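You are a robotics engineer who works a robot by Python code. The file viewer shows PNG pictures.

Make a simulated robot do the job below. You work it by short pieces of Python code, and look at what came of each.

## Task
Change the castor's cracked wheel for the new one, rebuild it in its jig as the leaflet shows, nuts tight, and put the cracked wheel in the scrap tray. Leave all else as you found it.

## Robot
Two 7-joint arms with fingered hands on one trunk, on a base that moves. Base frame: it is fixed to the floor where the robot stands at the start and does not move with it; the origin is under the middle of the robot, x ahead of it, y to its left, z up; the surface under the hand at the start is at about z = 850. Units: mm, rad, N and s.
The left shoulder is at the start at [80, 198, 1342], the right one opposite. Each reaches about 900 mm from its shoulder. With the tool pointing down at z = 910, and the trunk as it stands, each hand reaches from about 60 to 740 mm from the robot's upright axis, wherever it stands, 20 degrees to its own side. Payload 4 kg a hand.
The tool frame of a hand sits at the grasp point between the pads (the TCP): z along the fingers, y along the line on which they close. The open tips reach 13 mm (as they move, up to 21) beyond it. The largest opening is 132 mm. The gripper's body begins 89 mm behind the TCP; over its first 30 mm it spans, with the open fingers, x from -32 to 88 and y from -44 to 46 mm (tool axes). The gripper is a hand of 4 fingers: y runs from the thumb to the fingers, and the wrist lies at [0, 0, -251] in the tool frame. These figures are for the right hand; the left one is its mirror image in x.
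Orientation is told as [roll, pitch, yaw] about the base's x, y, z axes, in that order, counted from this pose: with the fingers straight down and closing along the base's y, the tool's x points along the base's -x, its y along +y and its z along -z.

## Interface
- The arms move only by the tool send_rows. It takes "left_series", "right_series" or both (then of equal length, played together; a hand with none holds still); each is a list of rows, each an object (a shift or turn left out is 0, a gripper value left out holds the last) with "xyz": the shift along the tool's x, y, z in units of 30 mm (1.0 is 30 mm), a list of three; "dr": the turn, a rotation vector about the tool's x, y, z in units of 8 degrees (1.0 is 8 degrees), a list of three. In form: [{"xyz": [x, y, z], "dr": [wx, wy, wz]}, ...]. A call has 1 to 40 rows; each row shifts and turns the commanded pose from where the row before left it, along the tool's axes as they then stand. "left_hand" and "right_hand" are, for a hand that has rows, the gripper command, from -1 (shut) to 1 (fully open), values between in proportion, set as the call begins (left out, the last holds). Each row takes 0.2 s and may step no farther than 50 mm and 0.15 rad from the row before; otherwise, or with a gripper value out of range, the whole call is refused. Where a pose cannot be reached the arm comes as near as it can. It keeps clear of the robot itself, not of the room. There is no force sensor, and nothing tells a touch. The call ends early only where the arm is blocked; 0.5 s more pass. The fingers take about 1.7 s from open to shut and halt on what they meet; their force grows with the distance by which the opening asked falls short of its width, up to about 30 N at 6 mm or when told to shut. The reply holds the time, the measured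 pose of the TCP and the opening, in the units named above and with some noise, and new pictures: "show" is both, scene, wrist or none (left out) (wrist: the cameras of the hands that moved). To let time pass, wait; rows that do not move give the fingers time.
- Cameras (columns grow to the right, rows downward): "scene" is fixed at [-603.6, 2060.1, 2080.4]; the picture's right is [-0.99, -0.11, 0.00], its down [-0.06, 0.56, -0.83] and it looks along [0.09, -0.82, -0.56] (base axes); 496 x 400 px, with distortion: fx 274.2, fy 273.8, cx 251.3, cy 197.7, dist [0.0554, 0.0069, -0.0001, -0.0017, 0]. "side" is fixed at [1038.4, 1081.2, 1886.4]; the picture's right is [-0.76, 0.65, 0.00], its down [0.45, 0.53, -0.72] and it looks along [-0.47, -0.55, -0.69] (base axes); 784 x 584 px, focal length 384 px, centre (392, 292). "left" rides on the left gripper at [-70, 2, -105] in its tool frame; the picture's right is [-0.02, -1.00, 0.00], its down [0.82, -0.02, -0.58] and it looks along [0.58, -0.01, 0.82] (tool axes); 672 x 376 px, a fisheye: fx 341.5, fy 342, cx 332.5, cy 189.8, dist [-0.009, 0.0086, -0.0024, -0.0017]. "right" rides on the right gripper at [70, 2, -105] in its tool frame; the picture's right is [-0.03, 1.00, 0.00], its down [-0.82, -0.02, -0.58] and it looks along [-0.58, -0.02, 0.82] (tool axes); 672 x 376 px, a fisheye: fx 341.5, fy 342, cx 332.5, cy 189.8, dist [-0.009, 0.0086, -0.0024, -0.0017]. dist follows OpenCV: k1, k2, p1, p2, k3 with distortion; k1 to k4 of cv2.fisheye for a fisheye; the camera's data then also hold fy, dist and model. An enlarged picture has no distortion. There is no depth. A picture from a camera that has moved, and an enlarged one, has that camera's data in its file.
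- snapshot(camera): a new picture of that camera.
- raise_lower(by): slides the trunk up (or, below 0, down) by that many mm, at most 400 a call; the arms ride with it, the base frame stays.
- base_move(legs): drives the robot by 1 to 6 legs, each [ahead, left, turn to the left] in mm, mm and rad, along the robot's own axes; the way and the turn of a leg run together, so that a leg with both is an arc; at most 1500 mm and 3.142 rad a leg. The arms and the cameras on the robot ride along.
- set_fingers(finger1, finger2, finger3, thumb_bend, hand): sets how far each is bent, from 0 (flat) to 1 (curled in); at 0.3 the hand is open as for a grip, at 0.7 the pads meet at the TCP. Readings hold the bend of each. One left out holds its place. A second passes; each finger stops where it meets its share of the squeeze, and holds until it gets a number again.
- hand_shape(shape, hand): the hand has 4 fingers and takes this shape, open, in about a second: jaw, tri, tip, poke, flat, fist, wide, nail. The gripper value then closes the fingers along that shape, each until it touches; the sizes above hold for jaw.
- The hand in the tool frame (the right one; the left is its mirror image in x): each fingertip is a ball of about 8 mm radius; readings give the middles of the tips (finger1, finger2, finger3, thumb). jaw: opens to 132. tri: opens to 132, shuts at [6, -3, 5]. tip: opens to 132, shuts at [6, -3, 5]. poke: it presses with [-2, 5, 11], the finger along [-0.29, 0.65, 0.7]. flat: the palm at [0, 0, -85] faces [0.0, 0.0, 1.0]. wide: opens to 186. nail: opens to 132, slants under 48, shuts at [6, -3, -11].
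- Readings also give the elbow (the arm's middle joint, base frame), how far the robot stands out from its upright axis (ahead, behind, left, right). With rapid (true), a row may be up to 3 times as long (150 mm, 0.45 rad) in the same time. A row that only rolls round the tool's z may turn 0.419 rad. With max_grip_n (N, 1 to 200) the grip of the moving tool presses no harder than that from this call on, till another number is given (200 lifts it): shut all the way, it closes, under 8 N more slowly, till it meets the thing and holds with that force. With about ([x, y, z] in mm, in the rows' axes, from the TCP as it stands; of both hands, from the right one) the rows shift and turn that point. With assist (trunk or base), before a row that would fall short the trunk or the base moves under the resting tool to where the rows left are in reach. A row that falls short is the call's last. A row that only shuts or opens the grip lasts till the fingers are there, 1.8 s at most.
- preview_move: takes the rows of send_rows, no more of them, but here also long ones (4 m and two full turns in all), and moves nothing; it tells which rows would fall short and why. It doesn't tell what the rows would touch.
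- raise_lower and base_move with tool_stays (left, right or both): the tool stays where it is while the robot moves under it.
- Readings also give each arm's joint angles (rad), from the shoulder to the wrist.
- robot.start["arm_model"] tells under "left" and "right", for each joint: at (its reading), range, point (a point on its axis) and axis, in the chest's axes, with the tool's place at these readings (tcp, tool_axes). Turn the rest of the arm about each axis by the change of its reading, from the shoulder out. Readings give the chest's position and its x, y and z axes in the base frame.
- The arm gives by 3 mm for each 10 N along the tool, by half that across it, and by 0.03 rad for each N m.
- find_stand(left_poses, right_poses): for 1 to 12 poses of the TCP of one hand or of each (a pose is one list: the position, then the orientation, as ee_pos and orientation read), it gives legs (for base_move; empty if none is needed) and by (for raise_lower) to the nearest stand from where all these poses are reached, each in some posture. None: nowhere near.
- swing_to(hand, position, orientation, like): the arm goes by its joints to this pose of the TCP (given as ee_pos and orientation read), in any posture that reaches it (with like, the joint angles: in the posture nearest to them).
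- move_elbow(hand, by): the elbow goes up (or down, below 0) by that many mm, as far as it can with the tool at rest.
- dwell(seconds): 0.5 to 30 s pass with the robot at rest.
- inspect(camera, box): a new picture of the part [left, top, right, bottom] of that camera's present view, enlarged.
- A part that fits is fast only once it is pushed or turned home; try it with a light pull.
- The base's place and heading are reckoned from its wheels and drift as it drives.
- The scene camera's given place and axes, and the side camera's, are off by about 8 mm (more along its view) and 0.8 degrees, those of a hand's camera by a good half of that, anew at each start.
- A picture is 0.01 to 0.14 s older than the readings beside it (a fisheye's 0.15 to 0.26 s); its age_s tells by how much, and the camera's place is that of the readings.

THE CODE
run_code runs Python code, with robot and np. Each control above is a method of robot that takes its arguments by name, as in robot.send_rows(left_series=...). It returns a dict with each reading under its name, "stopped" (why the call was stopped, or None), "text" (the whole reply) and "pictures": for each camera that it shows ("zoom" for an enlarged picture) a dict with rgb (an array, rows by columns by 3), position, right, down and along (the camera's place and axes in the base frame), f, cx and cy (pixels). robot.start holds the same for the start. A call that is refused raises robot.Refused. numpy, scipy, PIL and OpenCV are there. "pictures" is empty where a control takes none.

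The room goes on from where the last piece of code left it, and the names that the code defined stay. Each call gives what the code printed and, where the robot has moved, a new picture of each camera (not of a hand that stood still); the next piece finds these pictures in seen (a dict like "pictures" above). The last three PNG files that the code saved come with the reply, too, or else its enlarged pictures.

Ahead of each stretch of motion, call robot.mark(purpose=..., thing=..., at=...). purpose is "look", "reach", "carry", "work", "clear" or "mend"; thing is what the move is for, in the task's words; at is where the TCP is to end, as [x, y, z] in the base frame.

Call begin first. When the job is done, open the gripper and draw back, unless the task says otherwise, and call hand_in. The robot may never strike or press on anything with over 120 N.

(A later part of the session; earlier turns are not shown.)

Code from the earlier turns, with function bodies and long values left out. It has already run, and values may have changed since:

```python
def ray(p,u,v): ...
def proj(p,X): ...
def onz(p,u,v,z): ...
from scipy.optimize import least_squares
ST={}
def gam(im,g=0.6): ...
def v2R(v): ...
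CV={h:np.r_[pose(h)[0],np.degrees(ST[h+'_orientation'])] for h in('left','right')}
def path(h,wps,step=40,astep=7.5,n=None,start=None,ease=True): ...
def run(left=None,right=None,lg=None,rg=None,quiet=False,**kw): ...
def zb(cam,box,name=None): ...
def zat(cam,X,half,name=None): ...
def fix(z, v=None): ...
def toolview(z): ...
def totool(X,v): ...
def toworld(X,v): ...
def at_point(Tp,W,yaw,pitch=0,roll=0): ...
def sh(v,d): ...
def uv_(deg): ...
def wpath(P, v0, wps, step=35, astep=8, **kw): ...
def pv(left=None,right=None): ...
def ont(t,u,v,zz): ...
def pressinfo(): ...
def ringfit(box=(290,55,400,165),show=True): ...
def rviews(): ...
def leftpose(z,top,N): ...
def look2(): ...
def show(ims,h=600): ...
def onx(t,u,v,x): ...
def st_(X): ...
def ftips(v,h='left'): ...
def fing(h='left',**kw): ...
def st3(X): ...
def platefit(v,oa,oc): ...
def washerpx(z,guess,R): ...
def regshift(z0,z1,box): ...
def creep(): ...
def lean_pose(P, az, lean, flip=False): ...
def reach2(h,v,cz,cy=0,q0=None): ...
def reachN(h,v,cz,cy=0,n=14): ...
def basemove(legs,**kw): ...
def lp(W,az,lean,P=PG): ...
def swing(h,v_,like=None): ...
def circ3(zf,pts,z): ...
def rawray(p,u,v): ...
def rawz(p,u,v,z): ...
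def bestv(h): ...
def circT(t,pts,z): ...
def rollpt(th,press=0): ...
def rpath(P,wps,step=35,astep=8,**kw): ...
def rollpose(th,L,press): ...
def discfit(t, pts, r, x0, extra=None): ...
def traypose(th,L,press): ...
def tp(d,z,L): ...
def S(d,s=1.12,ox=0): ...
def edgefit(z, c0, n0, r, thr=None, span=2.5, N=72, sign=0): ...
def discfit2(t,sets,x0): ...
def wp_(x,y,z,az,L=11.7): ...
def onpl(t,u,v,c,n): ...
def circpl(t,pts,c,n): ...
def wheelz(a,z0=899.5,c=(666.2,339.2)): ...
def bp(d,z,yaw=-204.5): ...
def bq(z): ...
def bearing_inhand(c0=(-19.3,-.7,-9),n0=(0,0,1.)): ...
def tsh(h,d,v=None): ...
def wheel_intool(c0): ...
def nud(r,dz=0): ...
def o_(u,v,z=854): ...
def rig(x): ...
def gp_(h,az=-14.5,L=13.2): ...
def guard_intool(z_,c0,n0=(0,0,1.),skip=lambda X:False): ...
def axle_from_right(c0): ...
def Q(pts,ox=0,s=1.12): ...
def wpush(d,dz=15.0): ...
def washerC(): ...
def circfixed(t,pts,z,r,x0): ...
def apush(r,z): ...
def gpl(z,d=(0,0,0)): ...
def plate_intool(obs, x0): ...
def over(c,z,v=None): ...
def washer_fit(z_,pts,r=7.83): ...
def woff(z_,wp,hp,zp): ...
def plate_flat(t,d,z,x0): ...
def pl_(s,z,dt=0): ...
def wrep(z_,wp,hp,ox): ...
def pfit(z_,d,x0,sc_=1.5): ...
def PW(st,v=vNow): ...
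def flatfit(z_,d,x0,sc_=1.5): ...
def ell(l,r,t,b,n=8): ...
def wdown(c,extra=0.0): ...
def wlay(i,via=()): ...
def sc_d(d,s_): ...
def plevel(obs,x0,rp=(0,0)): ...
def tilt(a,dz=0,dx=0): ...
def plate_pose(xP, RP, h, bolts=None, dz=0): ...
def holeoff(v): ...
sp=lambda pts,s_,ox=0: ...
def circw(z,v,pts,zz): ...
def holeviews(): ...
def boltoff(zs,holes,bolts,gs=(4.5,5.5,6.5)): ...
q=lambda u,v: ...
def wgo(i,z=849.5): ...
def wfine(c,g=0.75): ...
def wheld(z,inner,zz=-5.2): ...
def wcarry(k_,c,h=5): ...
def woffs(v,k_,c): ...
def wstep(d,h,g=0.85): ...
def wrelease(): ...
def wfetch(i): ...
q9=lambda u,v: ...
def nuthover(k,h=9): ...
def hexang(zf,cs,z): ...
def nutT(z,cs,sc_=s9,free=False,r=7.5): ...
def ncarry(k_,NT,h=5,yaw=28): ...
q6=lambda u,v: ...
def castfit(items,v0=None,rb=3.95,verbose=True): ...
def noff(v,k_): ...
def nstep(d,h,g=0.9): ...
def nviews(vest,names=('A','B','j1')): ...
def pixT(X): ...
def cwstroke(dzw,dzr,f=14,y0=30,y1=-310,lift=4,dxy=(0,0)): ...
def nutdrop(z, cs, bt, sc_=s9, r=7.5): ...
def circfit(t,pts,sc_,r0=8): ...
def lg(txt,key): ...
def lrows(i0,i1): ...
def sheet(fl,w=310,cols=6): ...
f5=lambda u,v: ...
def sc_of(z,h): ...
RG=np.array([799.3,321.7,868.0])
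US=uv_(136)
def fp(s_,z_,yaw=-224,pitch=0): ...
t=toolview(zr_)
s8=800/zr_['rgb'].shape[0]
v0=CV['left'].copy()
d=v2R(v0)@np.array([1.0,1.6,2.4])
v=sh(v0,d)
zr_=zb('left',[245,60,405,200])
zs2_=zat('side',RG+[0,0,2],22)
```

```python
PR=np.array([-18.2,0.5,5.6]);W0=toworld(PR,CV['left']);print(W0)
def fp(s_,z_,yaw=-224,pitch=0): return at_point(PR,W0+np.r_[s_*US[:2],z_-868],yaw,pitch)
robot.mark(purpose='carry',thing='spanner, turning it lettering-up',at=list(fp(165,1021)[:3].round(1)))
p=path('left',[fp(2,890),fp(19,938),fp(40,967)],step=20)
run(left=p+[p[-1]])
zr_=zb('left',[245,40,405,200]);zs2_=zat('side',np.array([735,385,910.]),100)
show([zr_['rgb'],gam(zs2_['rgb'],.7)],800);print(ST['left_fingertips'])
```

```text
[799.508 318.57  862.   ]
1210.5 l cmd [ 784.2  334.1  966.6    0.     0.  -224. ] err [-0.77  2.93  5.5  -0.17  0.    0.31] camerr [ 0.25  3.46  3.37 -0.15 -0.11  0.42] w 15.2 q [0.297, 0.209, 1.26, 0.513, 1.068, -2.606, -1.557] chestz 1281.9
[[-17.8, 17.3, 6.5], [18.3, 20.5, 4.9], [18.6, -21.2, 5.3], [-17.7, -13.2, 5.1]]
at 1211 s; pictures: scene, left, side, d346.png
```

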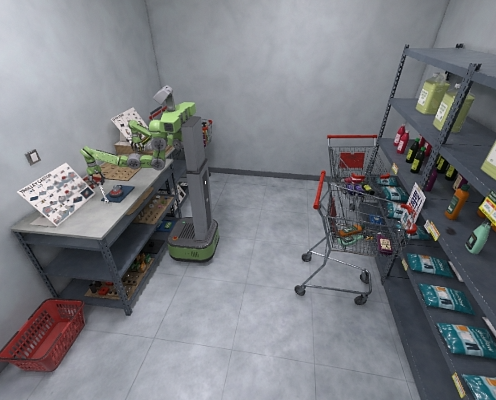

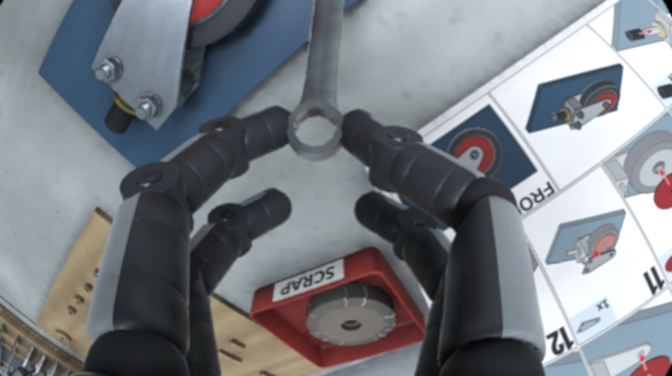

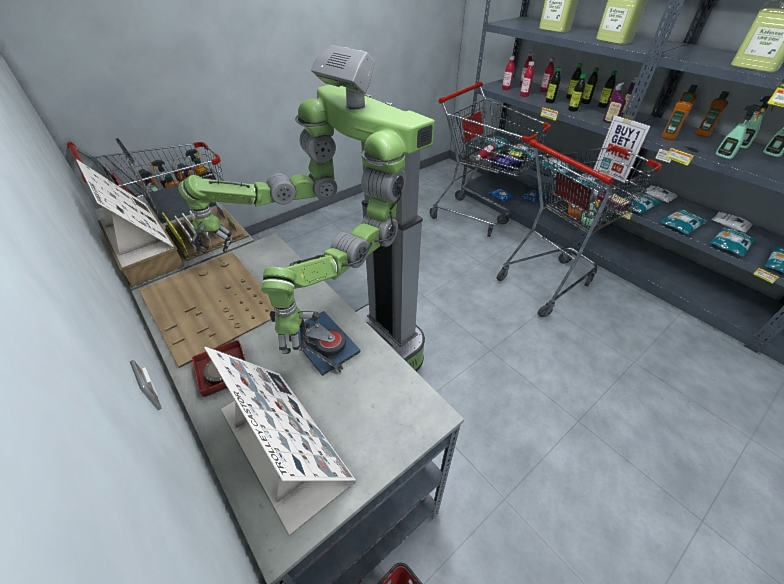

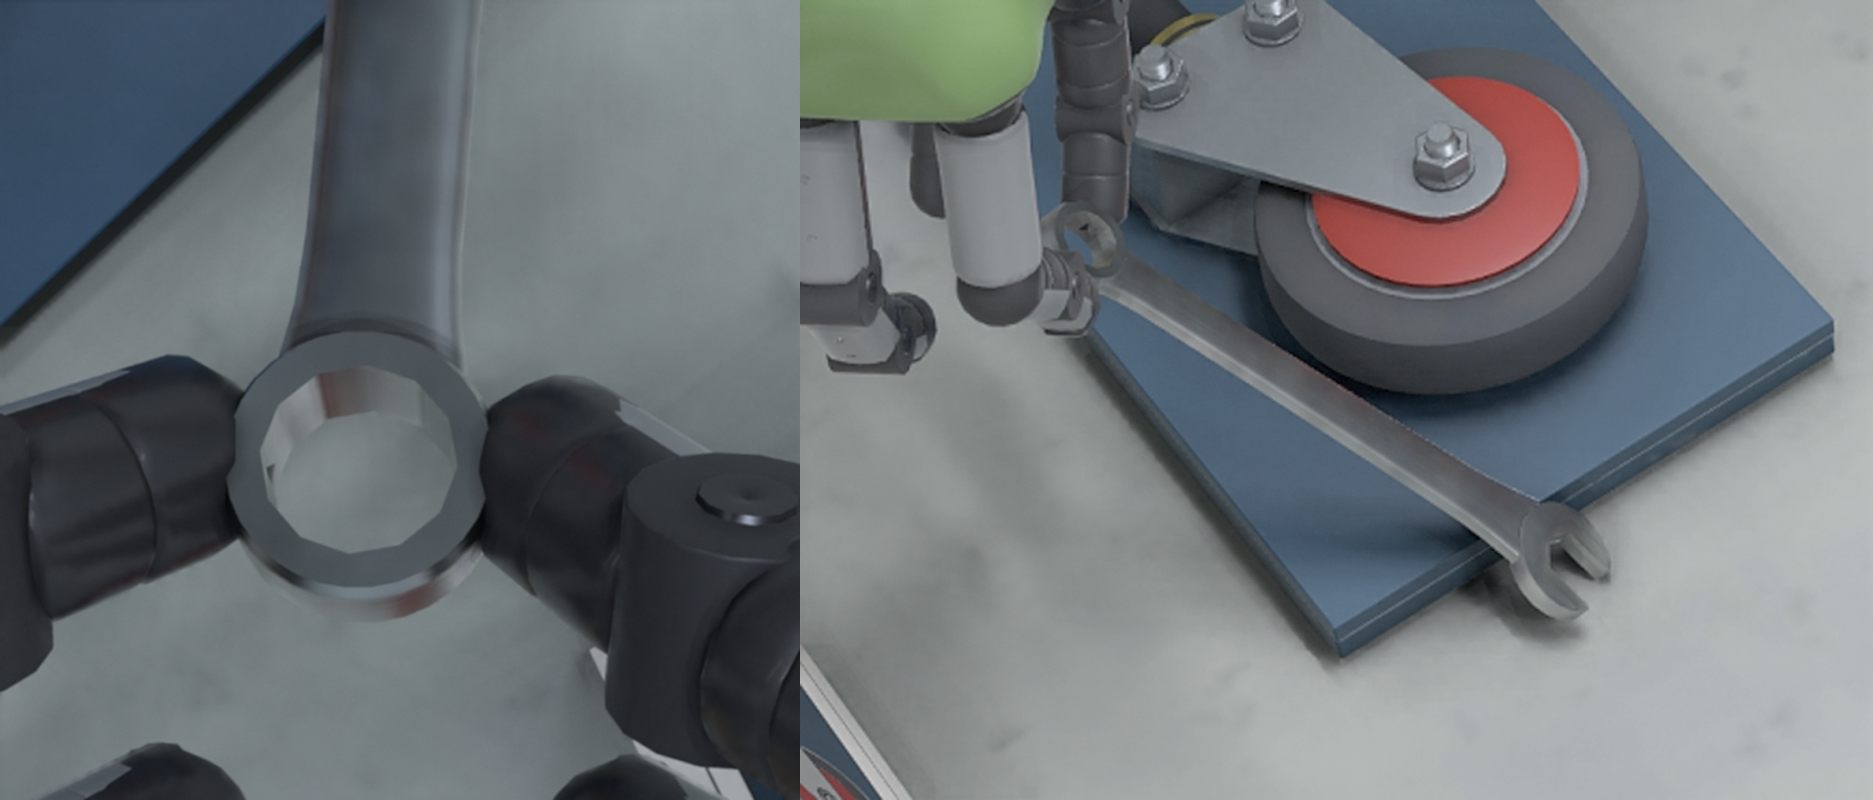

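```python
p=path('left',[fp(62,987),fp(108,1010),fp(168,1021)],step=22)
run(left=p+[p[-1],p[-1]])
zr_=zb('left',[245,40,405,200]);zs2_=zat('side',np.array([685,435,925.]),100)
show([zr_['rgb'],gam(zs2_['rgb'],.7)],800);print(ST['left_fingertips'])
```

```text
1212.8 l cmd [ 692.1  423.  1020.6    0.     0.  -224. ] err [ 1.2   0.41  3.8  -0.17  0.    0.31] camerr [ 1.49  1.67  3.63 -0.08 -0.14  0.39] w 15.2 q [0.541, 0.007, 1.667, 0.384, 1.265, -2.827, -1.604] chestz 1281.9
[[-17.8, 17.3, 6.5], [18.3, 20.5, 4.9], [18.6, -21.2, 5.3], [-17.7, -13.2, 5.1]]
at 1213 s; pictures: scene, left, side, d347.png
```

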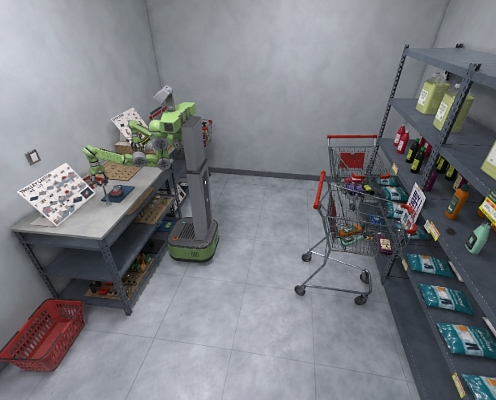

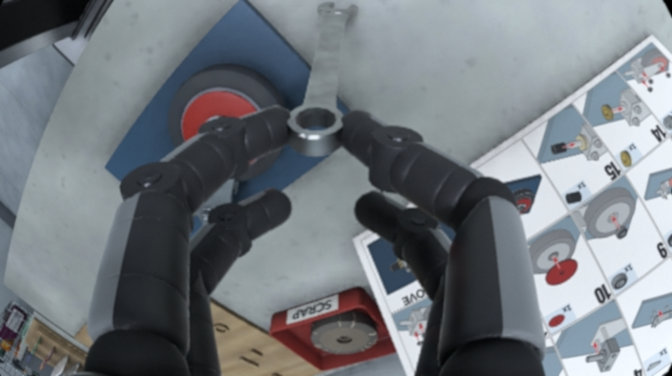

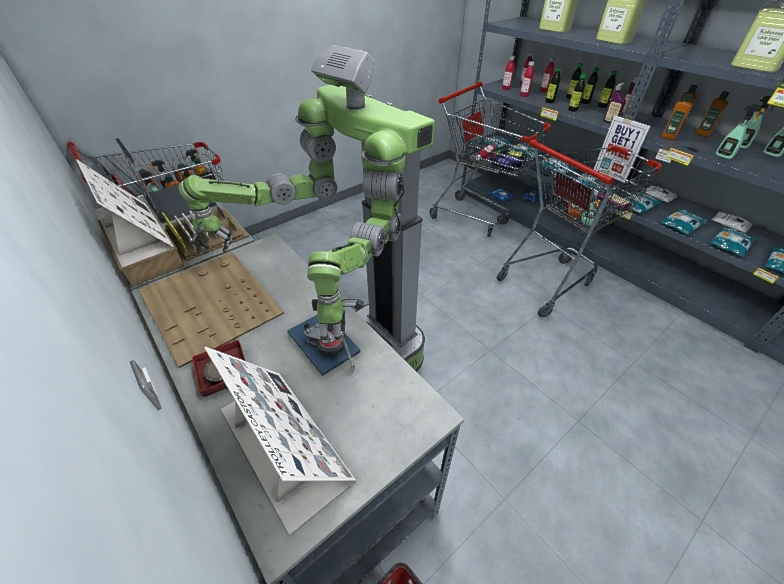

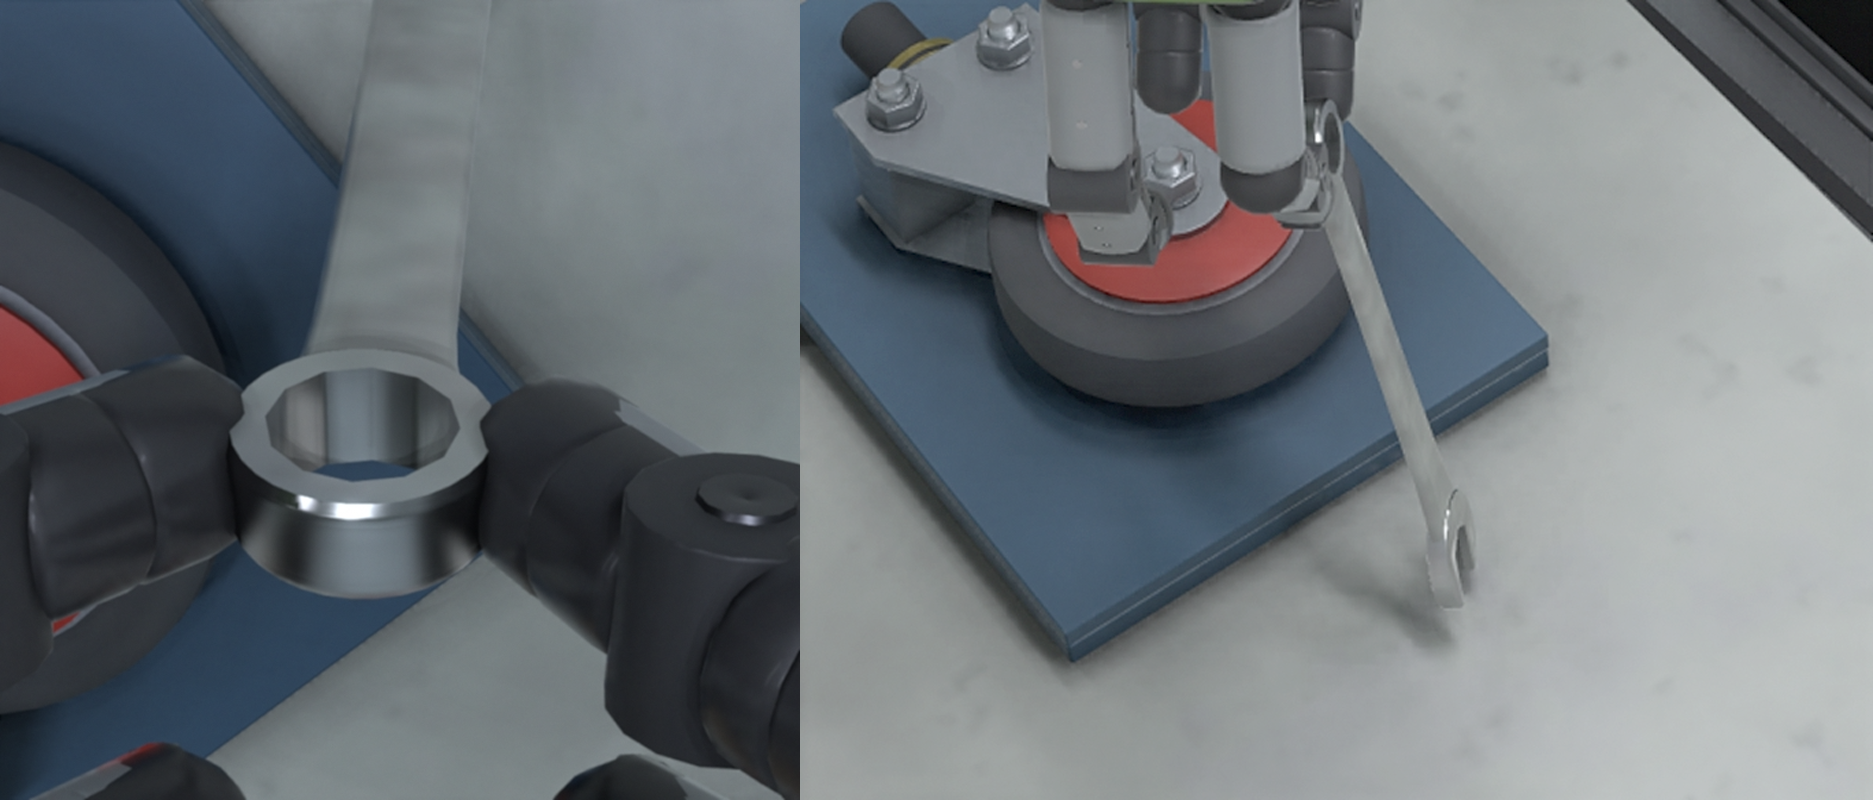

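```python
zj_=zb('left',[305,0,365,50]);show([zj_['rgb']],600)
t=toolview(zj_);print(zj_['rgb'].shape)
sfx=fix(zs2_);s_side=800/zs2_['rgb'].shape[0]
vr=np.r_[CV['left'][:3]+[0.5,1.5,3.8],CV['left'][3:]+[-0.15,0,0.3]]
Rw=toworld(PR,vr);print('ring',Rw,'in side px',np.array(proj(sfx,Rw))*s_side+[800,0])
def onsph(z,u,v,c,r):
    d=ray(z,u,v);o=z['position']-c;b=o@d;disc=b*b-(o@o-r*r);return z['position']+d*(-b+np.sqrt(max(disc,0)))
for uv in [(1452,606),(1468,570)]:
    X=onsph(sfx,(uv[0]-800)/s_side,uv[1]/s_side,Rw,162);print(X.round(1),totool(X,vr).round(1))
```

```text
(672, 672, 3)
ring [ 679.105  436.712 1018.799] in side px [1308.49  152.84]
[672.5 464.5 859.3] [-42.2 -14.6 165.1]
[662.7 458.2 859.1] [-44.9  -3.3 165.3]
at 1213 s; pictures: d348.png
```

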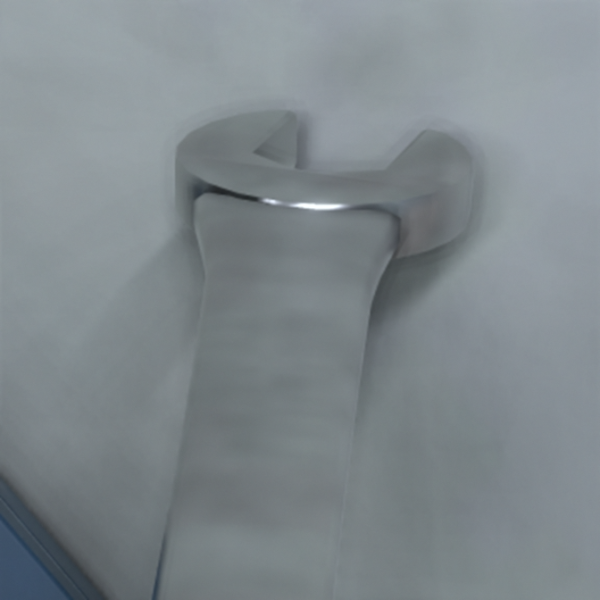

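```python
def fw(s_,z_,yaw=-44,pitch=0): return np.r_[W0+np.r_[s_*US[:2],z_-868],0,pitch,yaw]
wps=[fw(176,1030,-205),fw(186,1033,-134,-3),fw(182,1033,-70,-14),fw(175,1032,-46,-21)]
p=wpath(PR,CV['left'],wps,step=20,astep=8)
wps2=[fw(165,1026,-44,-12),fw(150,1016,-44,-4)]
p2=wpath(PR,p[-1],wps2,step=12,astep=5)
print(len(p),len(p2))
if pv(left=p+p2):
    run(left=p+p2+[p2[-1]])
    zr_=zb('left',[245,40,405,200]);zs2_=zat('side',np.array([685,435,925.]),100)
    show([zr_['rgb'],gam(zs2_['rgb'],.7)],800);print(ST['left_fingertips'])
```

```text
24 5
left hand would fall short: row 2 (row 2: joint 3, 6 at its end (1 is at the shoulder); short by 4.0 mm and 0.07 rad; another posture of the arm reaches the last pose; with assist the robot looks for a place from which the rows are in reach)
at 1213 s; pictures: scene, side
```

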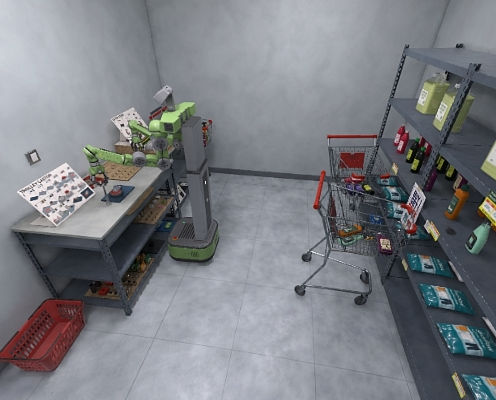

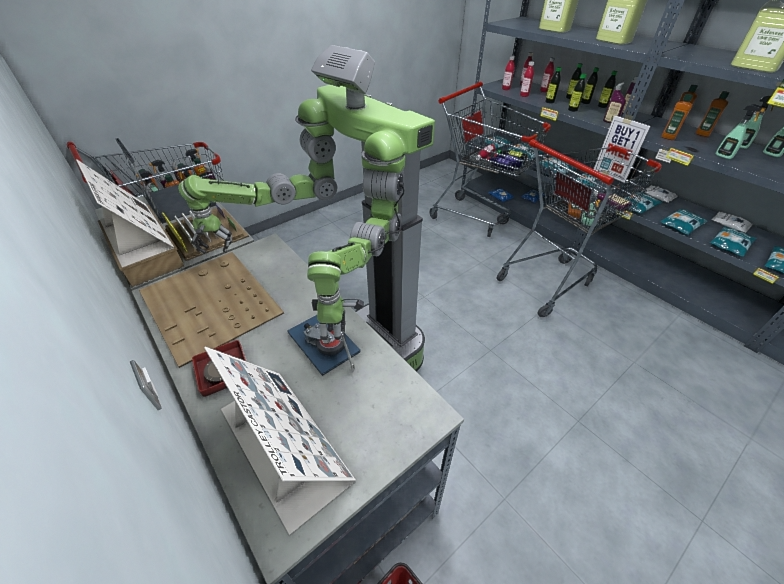

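```python
def fw2(x,y,z,yaw=-44,pitch=0): return np.r_[x,y,z-6,0,pitch,yaw]
print(toworld(PR,CV['left']))
for dx,dy in [(30,5),(50,10),(65,20)]:
    wps=[fw2(679+dx*.4,435+dy*.4,1030,-210),fw2(679+dx,440+dy,1032,-134,-3),fw2(679+dx,440+dy,1032,-75,-13),fw2(679+dx,440+dy,1031,-55,-21),fw2(683+dx,433+dy,1025,-52,-12),fw2(692+dx,420+dy,1016,-52,-4)]
    p=wpath(PR,CV['left'],wps,step=20,astep=8);print(dx,dy,len(p));pv(left=p)
```

```text
[ 678.659  435.272 1015.   ]
30 5 25
every row is in reach
50 10 25
every row is in reach
65 20 25
every row is in reach
at 1213 s; pictures: scene, side
```

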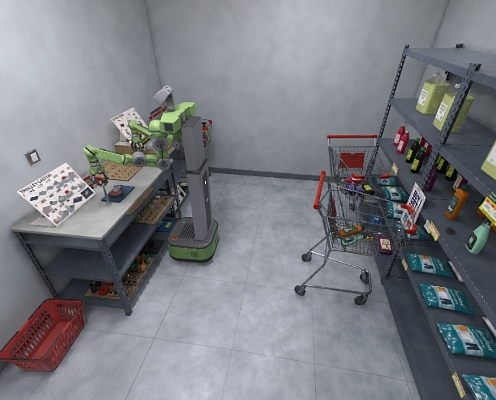

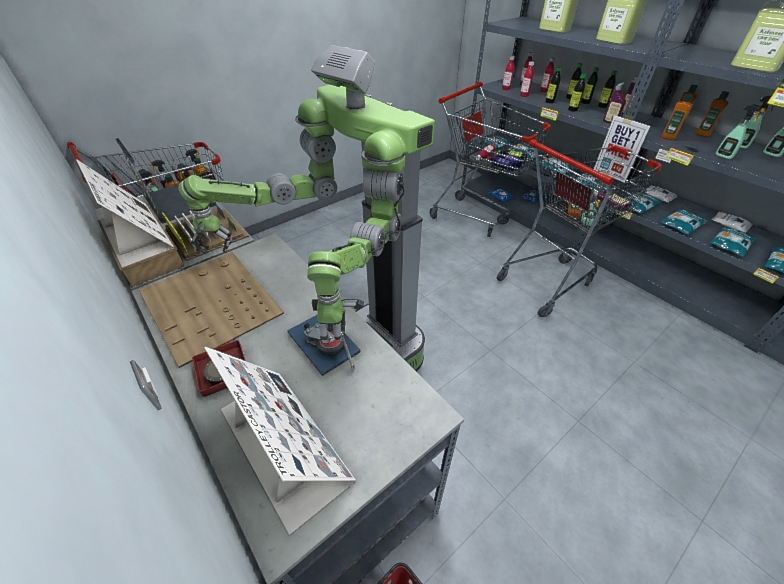

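```python
dx,dy=32,6
wps=[fw2(679+dx*.4,435+dy*.4,1030,-210),fw2(679+dx,440+dy,1032,-134,-3),fw2(679+dx,440+dy,1032,-72,-13),fw2(677+dx,437+dy,1031,-50,-21)]
p=wpath(PR,CV['left'],wps,step=20,astep=8)
for e in [(701,424),(706,426),(712,428)]:
    p2=wpath(PR,p[-1],[fw2((709+e[0])/2,(443+e[1])/2,1026,-48,-12),fw2(e[0],e[1],1018,-47,-4)],step=12,astep=5)
    if pv(left=p+p2): break
else: raise SystemExit
print(e,len(p),len(p2))
run(left=p+p2+[p2[-1]])
zr_=zb('left',[245,40,405,200]);zs2_=zat('side',np.array([690,435,925.]),100)
show([zr_['rgb'],gam(zs2_['rgb'],.7)],800);print(ST['left_fingertips'])
```

```text
every row is in reach
(701, 424) 24 5
1219.3 l cmd [ 688.   437.2 1016.3    0.    -4.   -47. ] err [-0.39  0.98  5.38  0.   -0.3   0.53] camerr [-0.08  1.57  3.49  0.04 -0.43  0.54] w 10.0 q [0.616, 0.012, 1.686, 0.353, 1.292, -2.768, 1.393] chestz 1273.5
[[-17.9, 14.9, 5.9], [18.3, 20.5, 4.9], [18.6, -21.2, 5.3], [-17.4, -10.1, 3.8]]
at 1219 s; pictures: scene, left, side, d349.png
```

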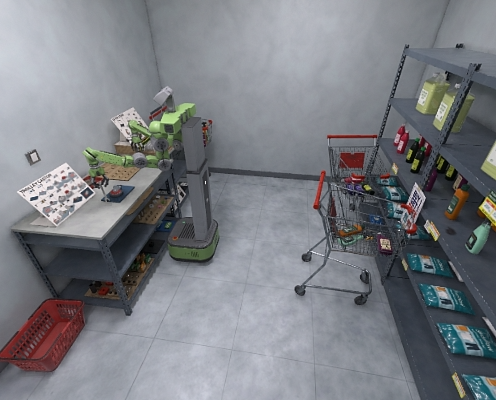

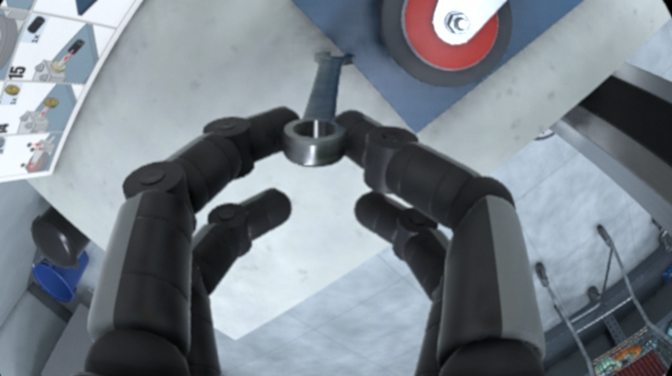

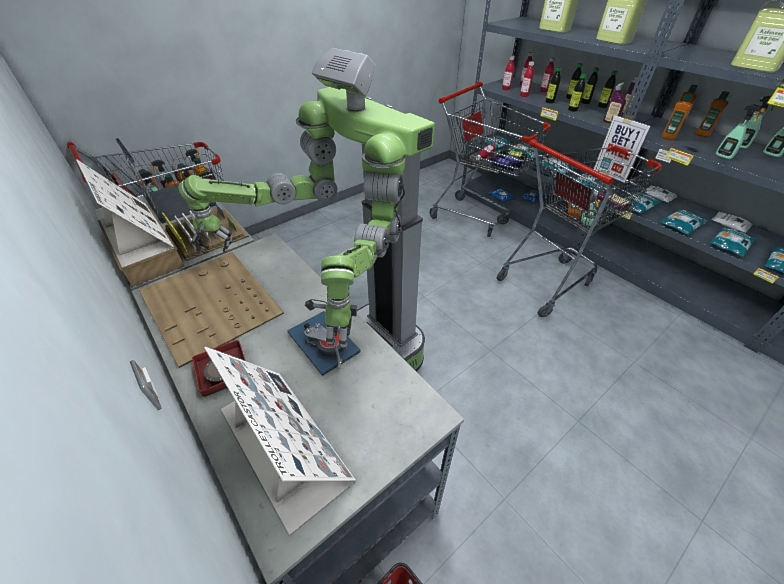

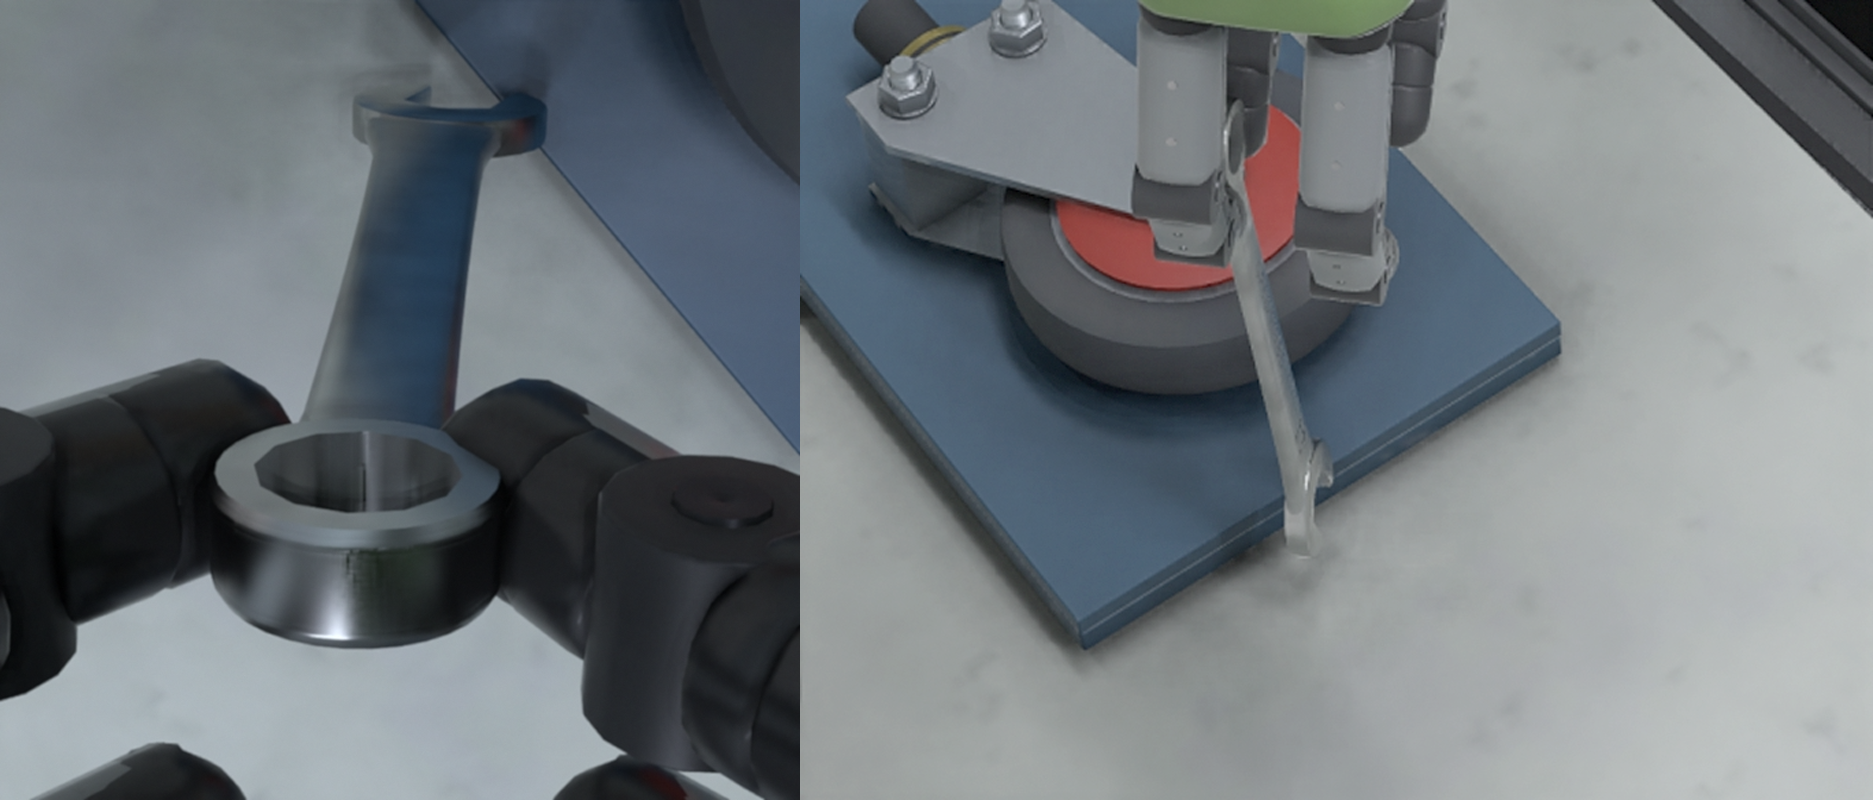

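```python
t=toolview(zr_);s8=800/672
vr=np.r_[CV['left'][:3]+[-0.3,1.5,4.5],CV['left'][3:]+[0,-0.3,0.5]]
zj_=zb('left',[305,35,365,85]);zs3=zat('side',toworld(PR,vr),25);zs4=zat('side',np.array([700,420,870.]),30)
show([gam(zj_['rgb'],.7),gam(zs3['rgb'],.7),gam(zs4['rgb'],.8)],560)
# ring face towards the camera: ends of its long axis and short axis
def ringfit(t,pts,sc_,r=10.15,x0=(-22,2,-3,90)):
    def f(x):
        n=np.array([-np.sin(np.radians(x[3])),0,-np.cos(np.radians(x[3]))]);E=[]
        for u,v in pts:
            d=ray(t,u/sc_,v/sc_);p=t['position']+d*((x[:3]-t['position'])@n)/(d@n);E.append(np.linalg.norm(p-x[:3])-r)
        return E
    s=least_squares(f,x0);n=np.array([-np.sin(np.radians(s.x[3])),0,-np.cos(np.radians(s.x[3]))]);print('face centre',s.x.round(1),'mid',(s.x[:3]-4.2*n).round(1),'res',np.abs(s.fun).max().round(2));return s.x
ringfit(t,[(217,470),(240,443),(300,424),(360,419),(430,428),(480,452),(498,482),(470,515),(420,529),(360,533),(290,524),(240,503)],s8)
```

```text
face centre [-22.8   2.3  -3.2  91.8] mid [-18.6   2.3  -3.3] res 0.32
at 1219 s; pictures: none, as the robot has not moved
```

```python
show([gam(zj_['rgb'],.7),gam(zs4['rgb'],.8)],700);show([gam(zs3['rgb'],.7)],800)
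```

```text
at 1219 s; pictures: d351.png, d352.png
```

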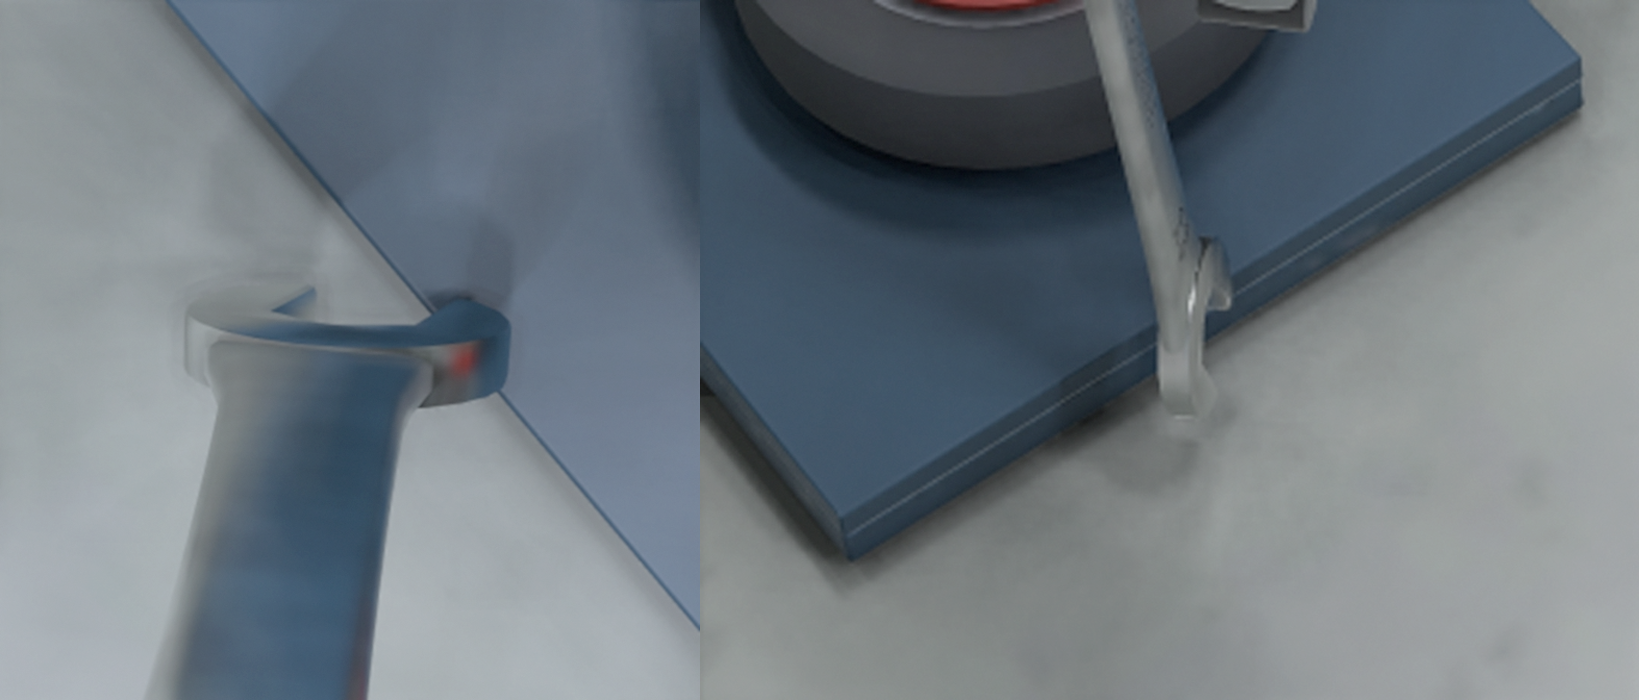

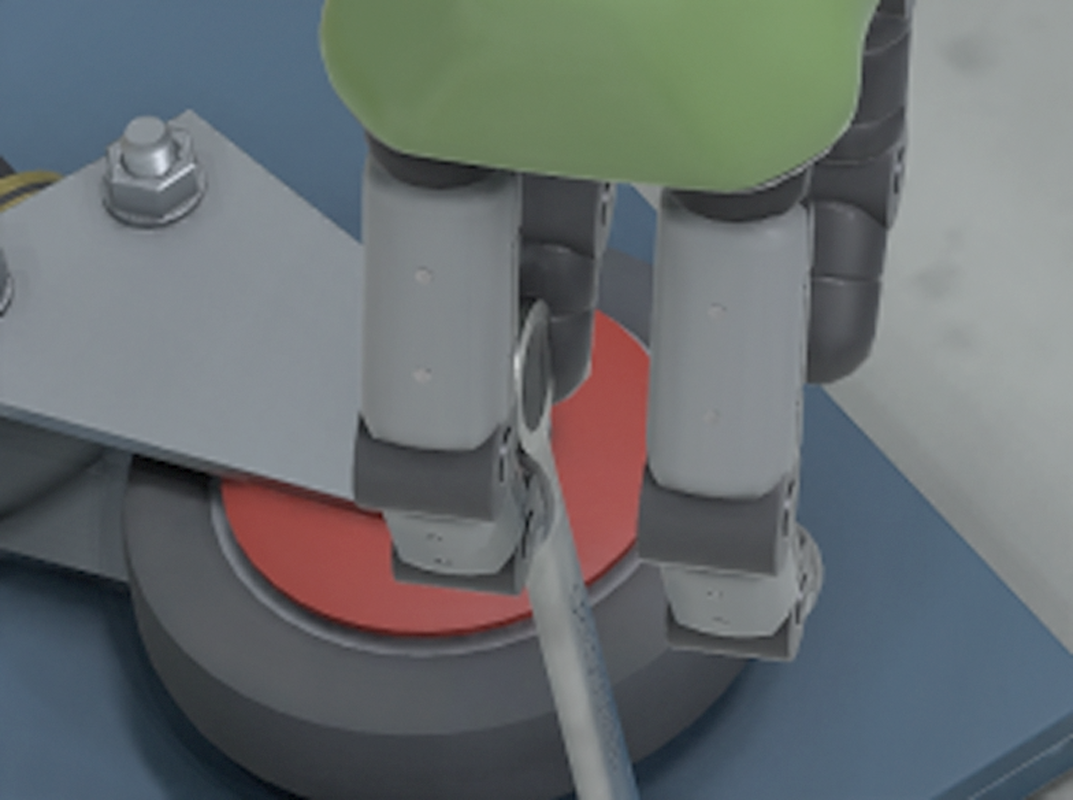

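```python
zf=fix(zj_,vr);s7_=700/672
tB=onz(zf,466/s7_,298/s7_,866);tA=onz(zf,312/s7_,288/s7_,862)
Pw=toworld(np.array([-17.7,2.4,5]),vr);Rw=toworld(np.array([-18.6,2.3,-3.3]),vr)
print('tipB',tB.round(1),'tipA',tA.round(1),'pinch',Pw.round(1),'ring',Rw.round(1),np.linalg.norm(tB-Rw).round(1))
u_=uv_(133);print('tip ahead of pinch',((tB-Pw)@u_).round(1),'lat',((tB-Pw)@uv_(223)).round(1),((tA-Pw)@uv_(223)).round(1))
zA_=zb('left',[435,2,475,42]);show([zA_['rgb']],500)
```

```text
tipB [693.6 409.1 866. ] tipA [704.2 419.3 862. ] pinch [ 701.8  427.3 1017.2] ring [ 702.   427.  1025.5] 160.7
tip ahead of pinch -7.7 lat 18.4 3.7
at 1219 s; pictures: d353.png
```

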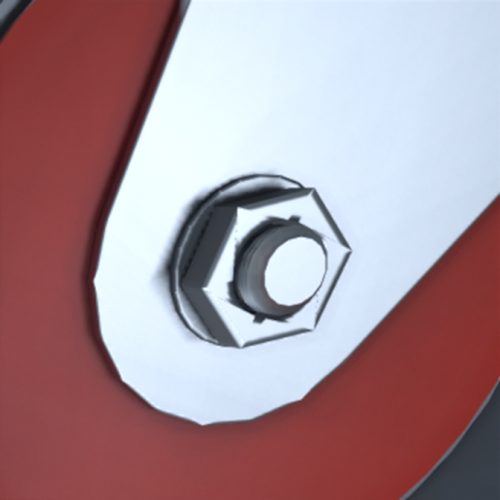

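```python
PK=np.array([-17.7,2.4,5]);Wk=toworld(PK,CV['left']);Rr=150.6
def lay(phi,fwd=0,dz=0,yaw=-47,pitch=-4):
    f=np.radians(phi);a=-7.7-Rr*np.sin(f)+3.2*np.cos(f)+fwd;z=-151.2+Rr*np.cos(f)+3.2*np.sin(f)+dz
    return at_point(PK,Wk+a*u_+[0,0,z],yaw,pitch)
robot.mark(purpose='carry',thing='spanner, laying it lettering-up on the jig corner',at=list(lay(90,25)[:3].round(1)))
p=[lay(a) for a in (1,6,12,19,26,33,38)]
if pv(left=p):
    run(left=p+[p[-1]])
    zr_=zb('left',[245,60,405,220]);zs2_=zat('side',np.array([735,385,910.]),100)
    show([zr_['rgb'],gam(zs2_['rgb'],.7)],800);print(ST['left_fingertips'])
```

```text
every row is in reach
1221.2 l cmd [754.8 365.6 985.8   0.   -4.  -47. ] err [-1.15  2.97  4.24  0.29 -0.07  0.36] camerr [-0.31  3.02  4.02  0.09 -0.08  0.39] w 14.8 q [0.412, 0.096, 1.506, 0.4, 1.129, -2.594, 1.438] chestz 1274.7
[[-17.6, 19.4, 7.3], [18.3, 20.5, 4.9], [18.6, -21.2, 5.3], [-17.5, -10.3, 2.5]]
at 1222 s; pictures: scene, left, side, d354.png
```

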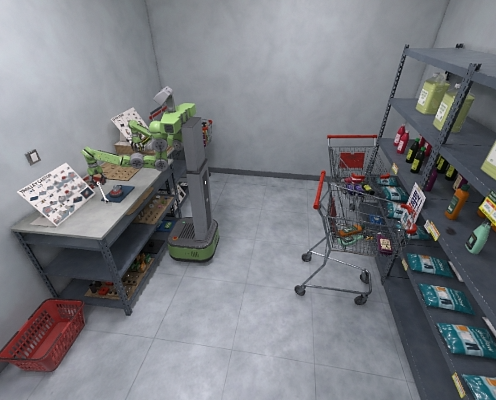

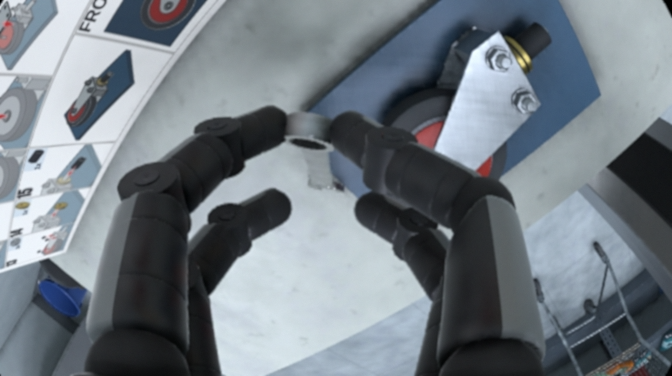

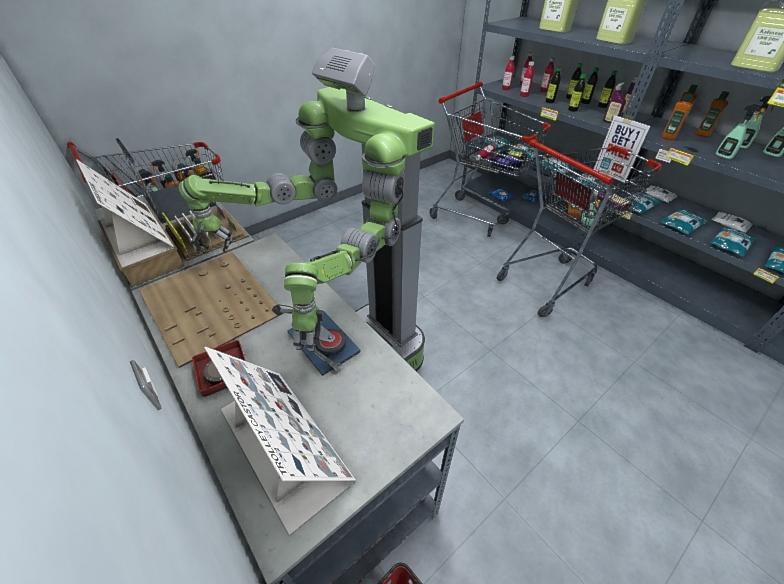

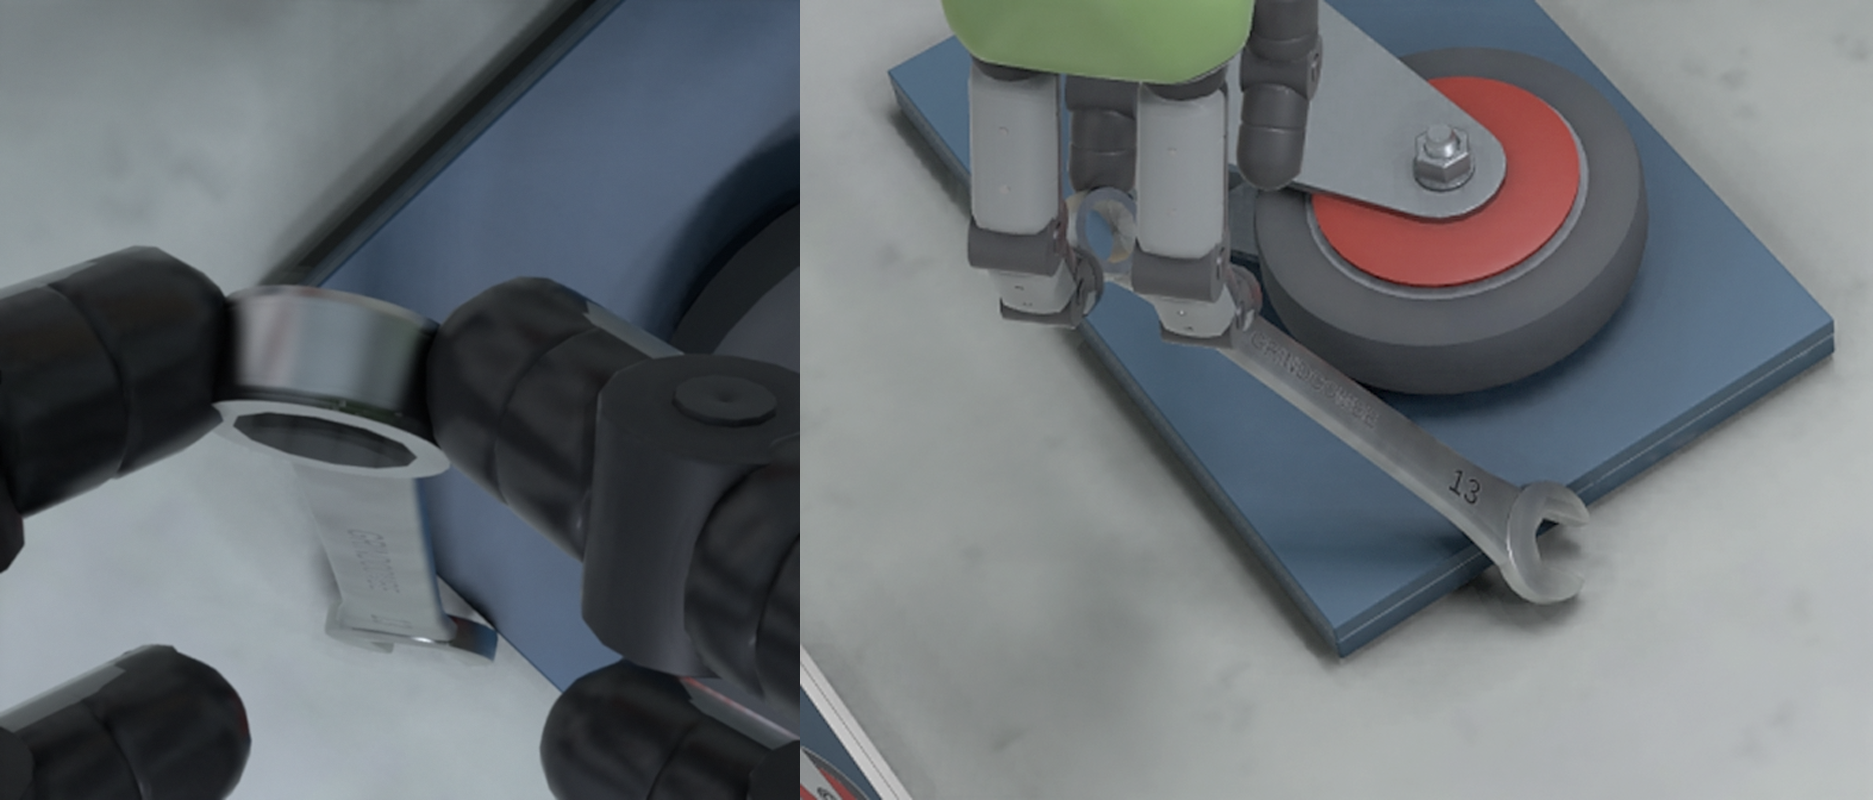

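```python
PK=np.array([-17.6,4.5,5]);Wk2=toworld(PK,CV['left']);print(Wk2)
# real pinch = cmd + (-1,3,4); pivot on the jig edge
piv=np.array([705,414,866.])-[-1,3,4];rel=Wk2-piv;a0=rel@u_;R0_=np.hypot(a0,rel[2]);ph0=np.degrees(np.arctan2(-a0,rel[2]));print(a0,R0_,ph0)
def lay2(phi,fwd=0,dz=0):
    f=np.radians(phi);return at_point(PK,Wk2+(-R0_*np.sin(f)-a0+fwd)*u_+[0,0,R0_*np.cos(f)-rel[2]+dz],-46.5,-3.6)
p=[lay2(ph0+4),lay2(46,1),lay2(54,3),lay2(62,6,.5),lay2(70,10,1),lay2(77,15,1.5),lay2(83,19,2),lay2(87,21,2),lay2(89,22,2.2)]
print(toworld(PK,p[-1])+[-1,3,4])
run(left=p+[p[-1],p[-1]])
zr_=zb('left',[225,60,425,300]);zs2_=zat('side',np.array([745,375,875.]),75)
show([zr_['rgb'],gam(zs2_['rgb'],.7)],800);print(ST['left_fingertips'])
```

```text
[770.254 355.599 982.001]
-84.33900153673856 146.67433369248337 35.100233632103446
[796.748 329.116 870.76 ]
1228.0 l cmd [782.2 336.  870.6   0.   -3.6 -46.5] err [1.72 2.31 7.16 0.29 0.1  0.26] camerr [1.59 2.01 5.77 0.38 0.01 0.29] w 11.9 q [0.326, 0.103, 1.157, 0.555, 0.852, -2.232, 1.251] chestz 1274.5
[[-18.3, 7.1, 2.8], [18.3, 20.5, 4.9], [18.0, -18.4, 4.1], [-18.2, -18.9, 7.0]]
at 1228 s; pictures: scene, left, side, d355.png
```

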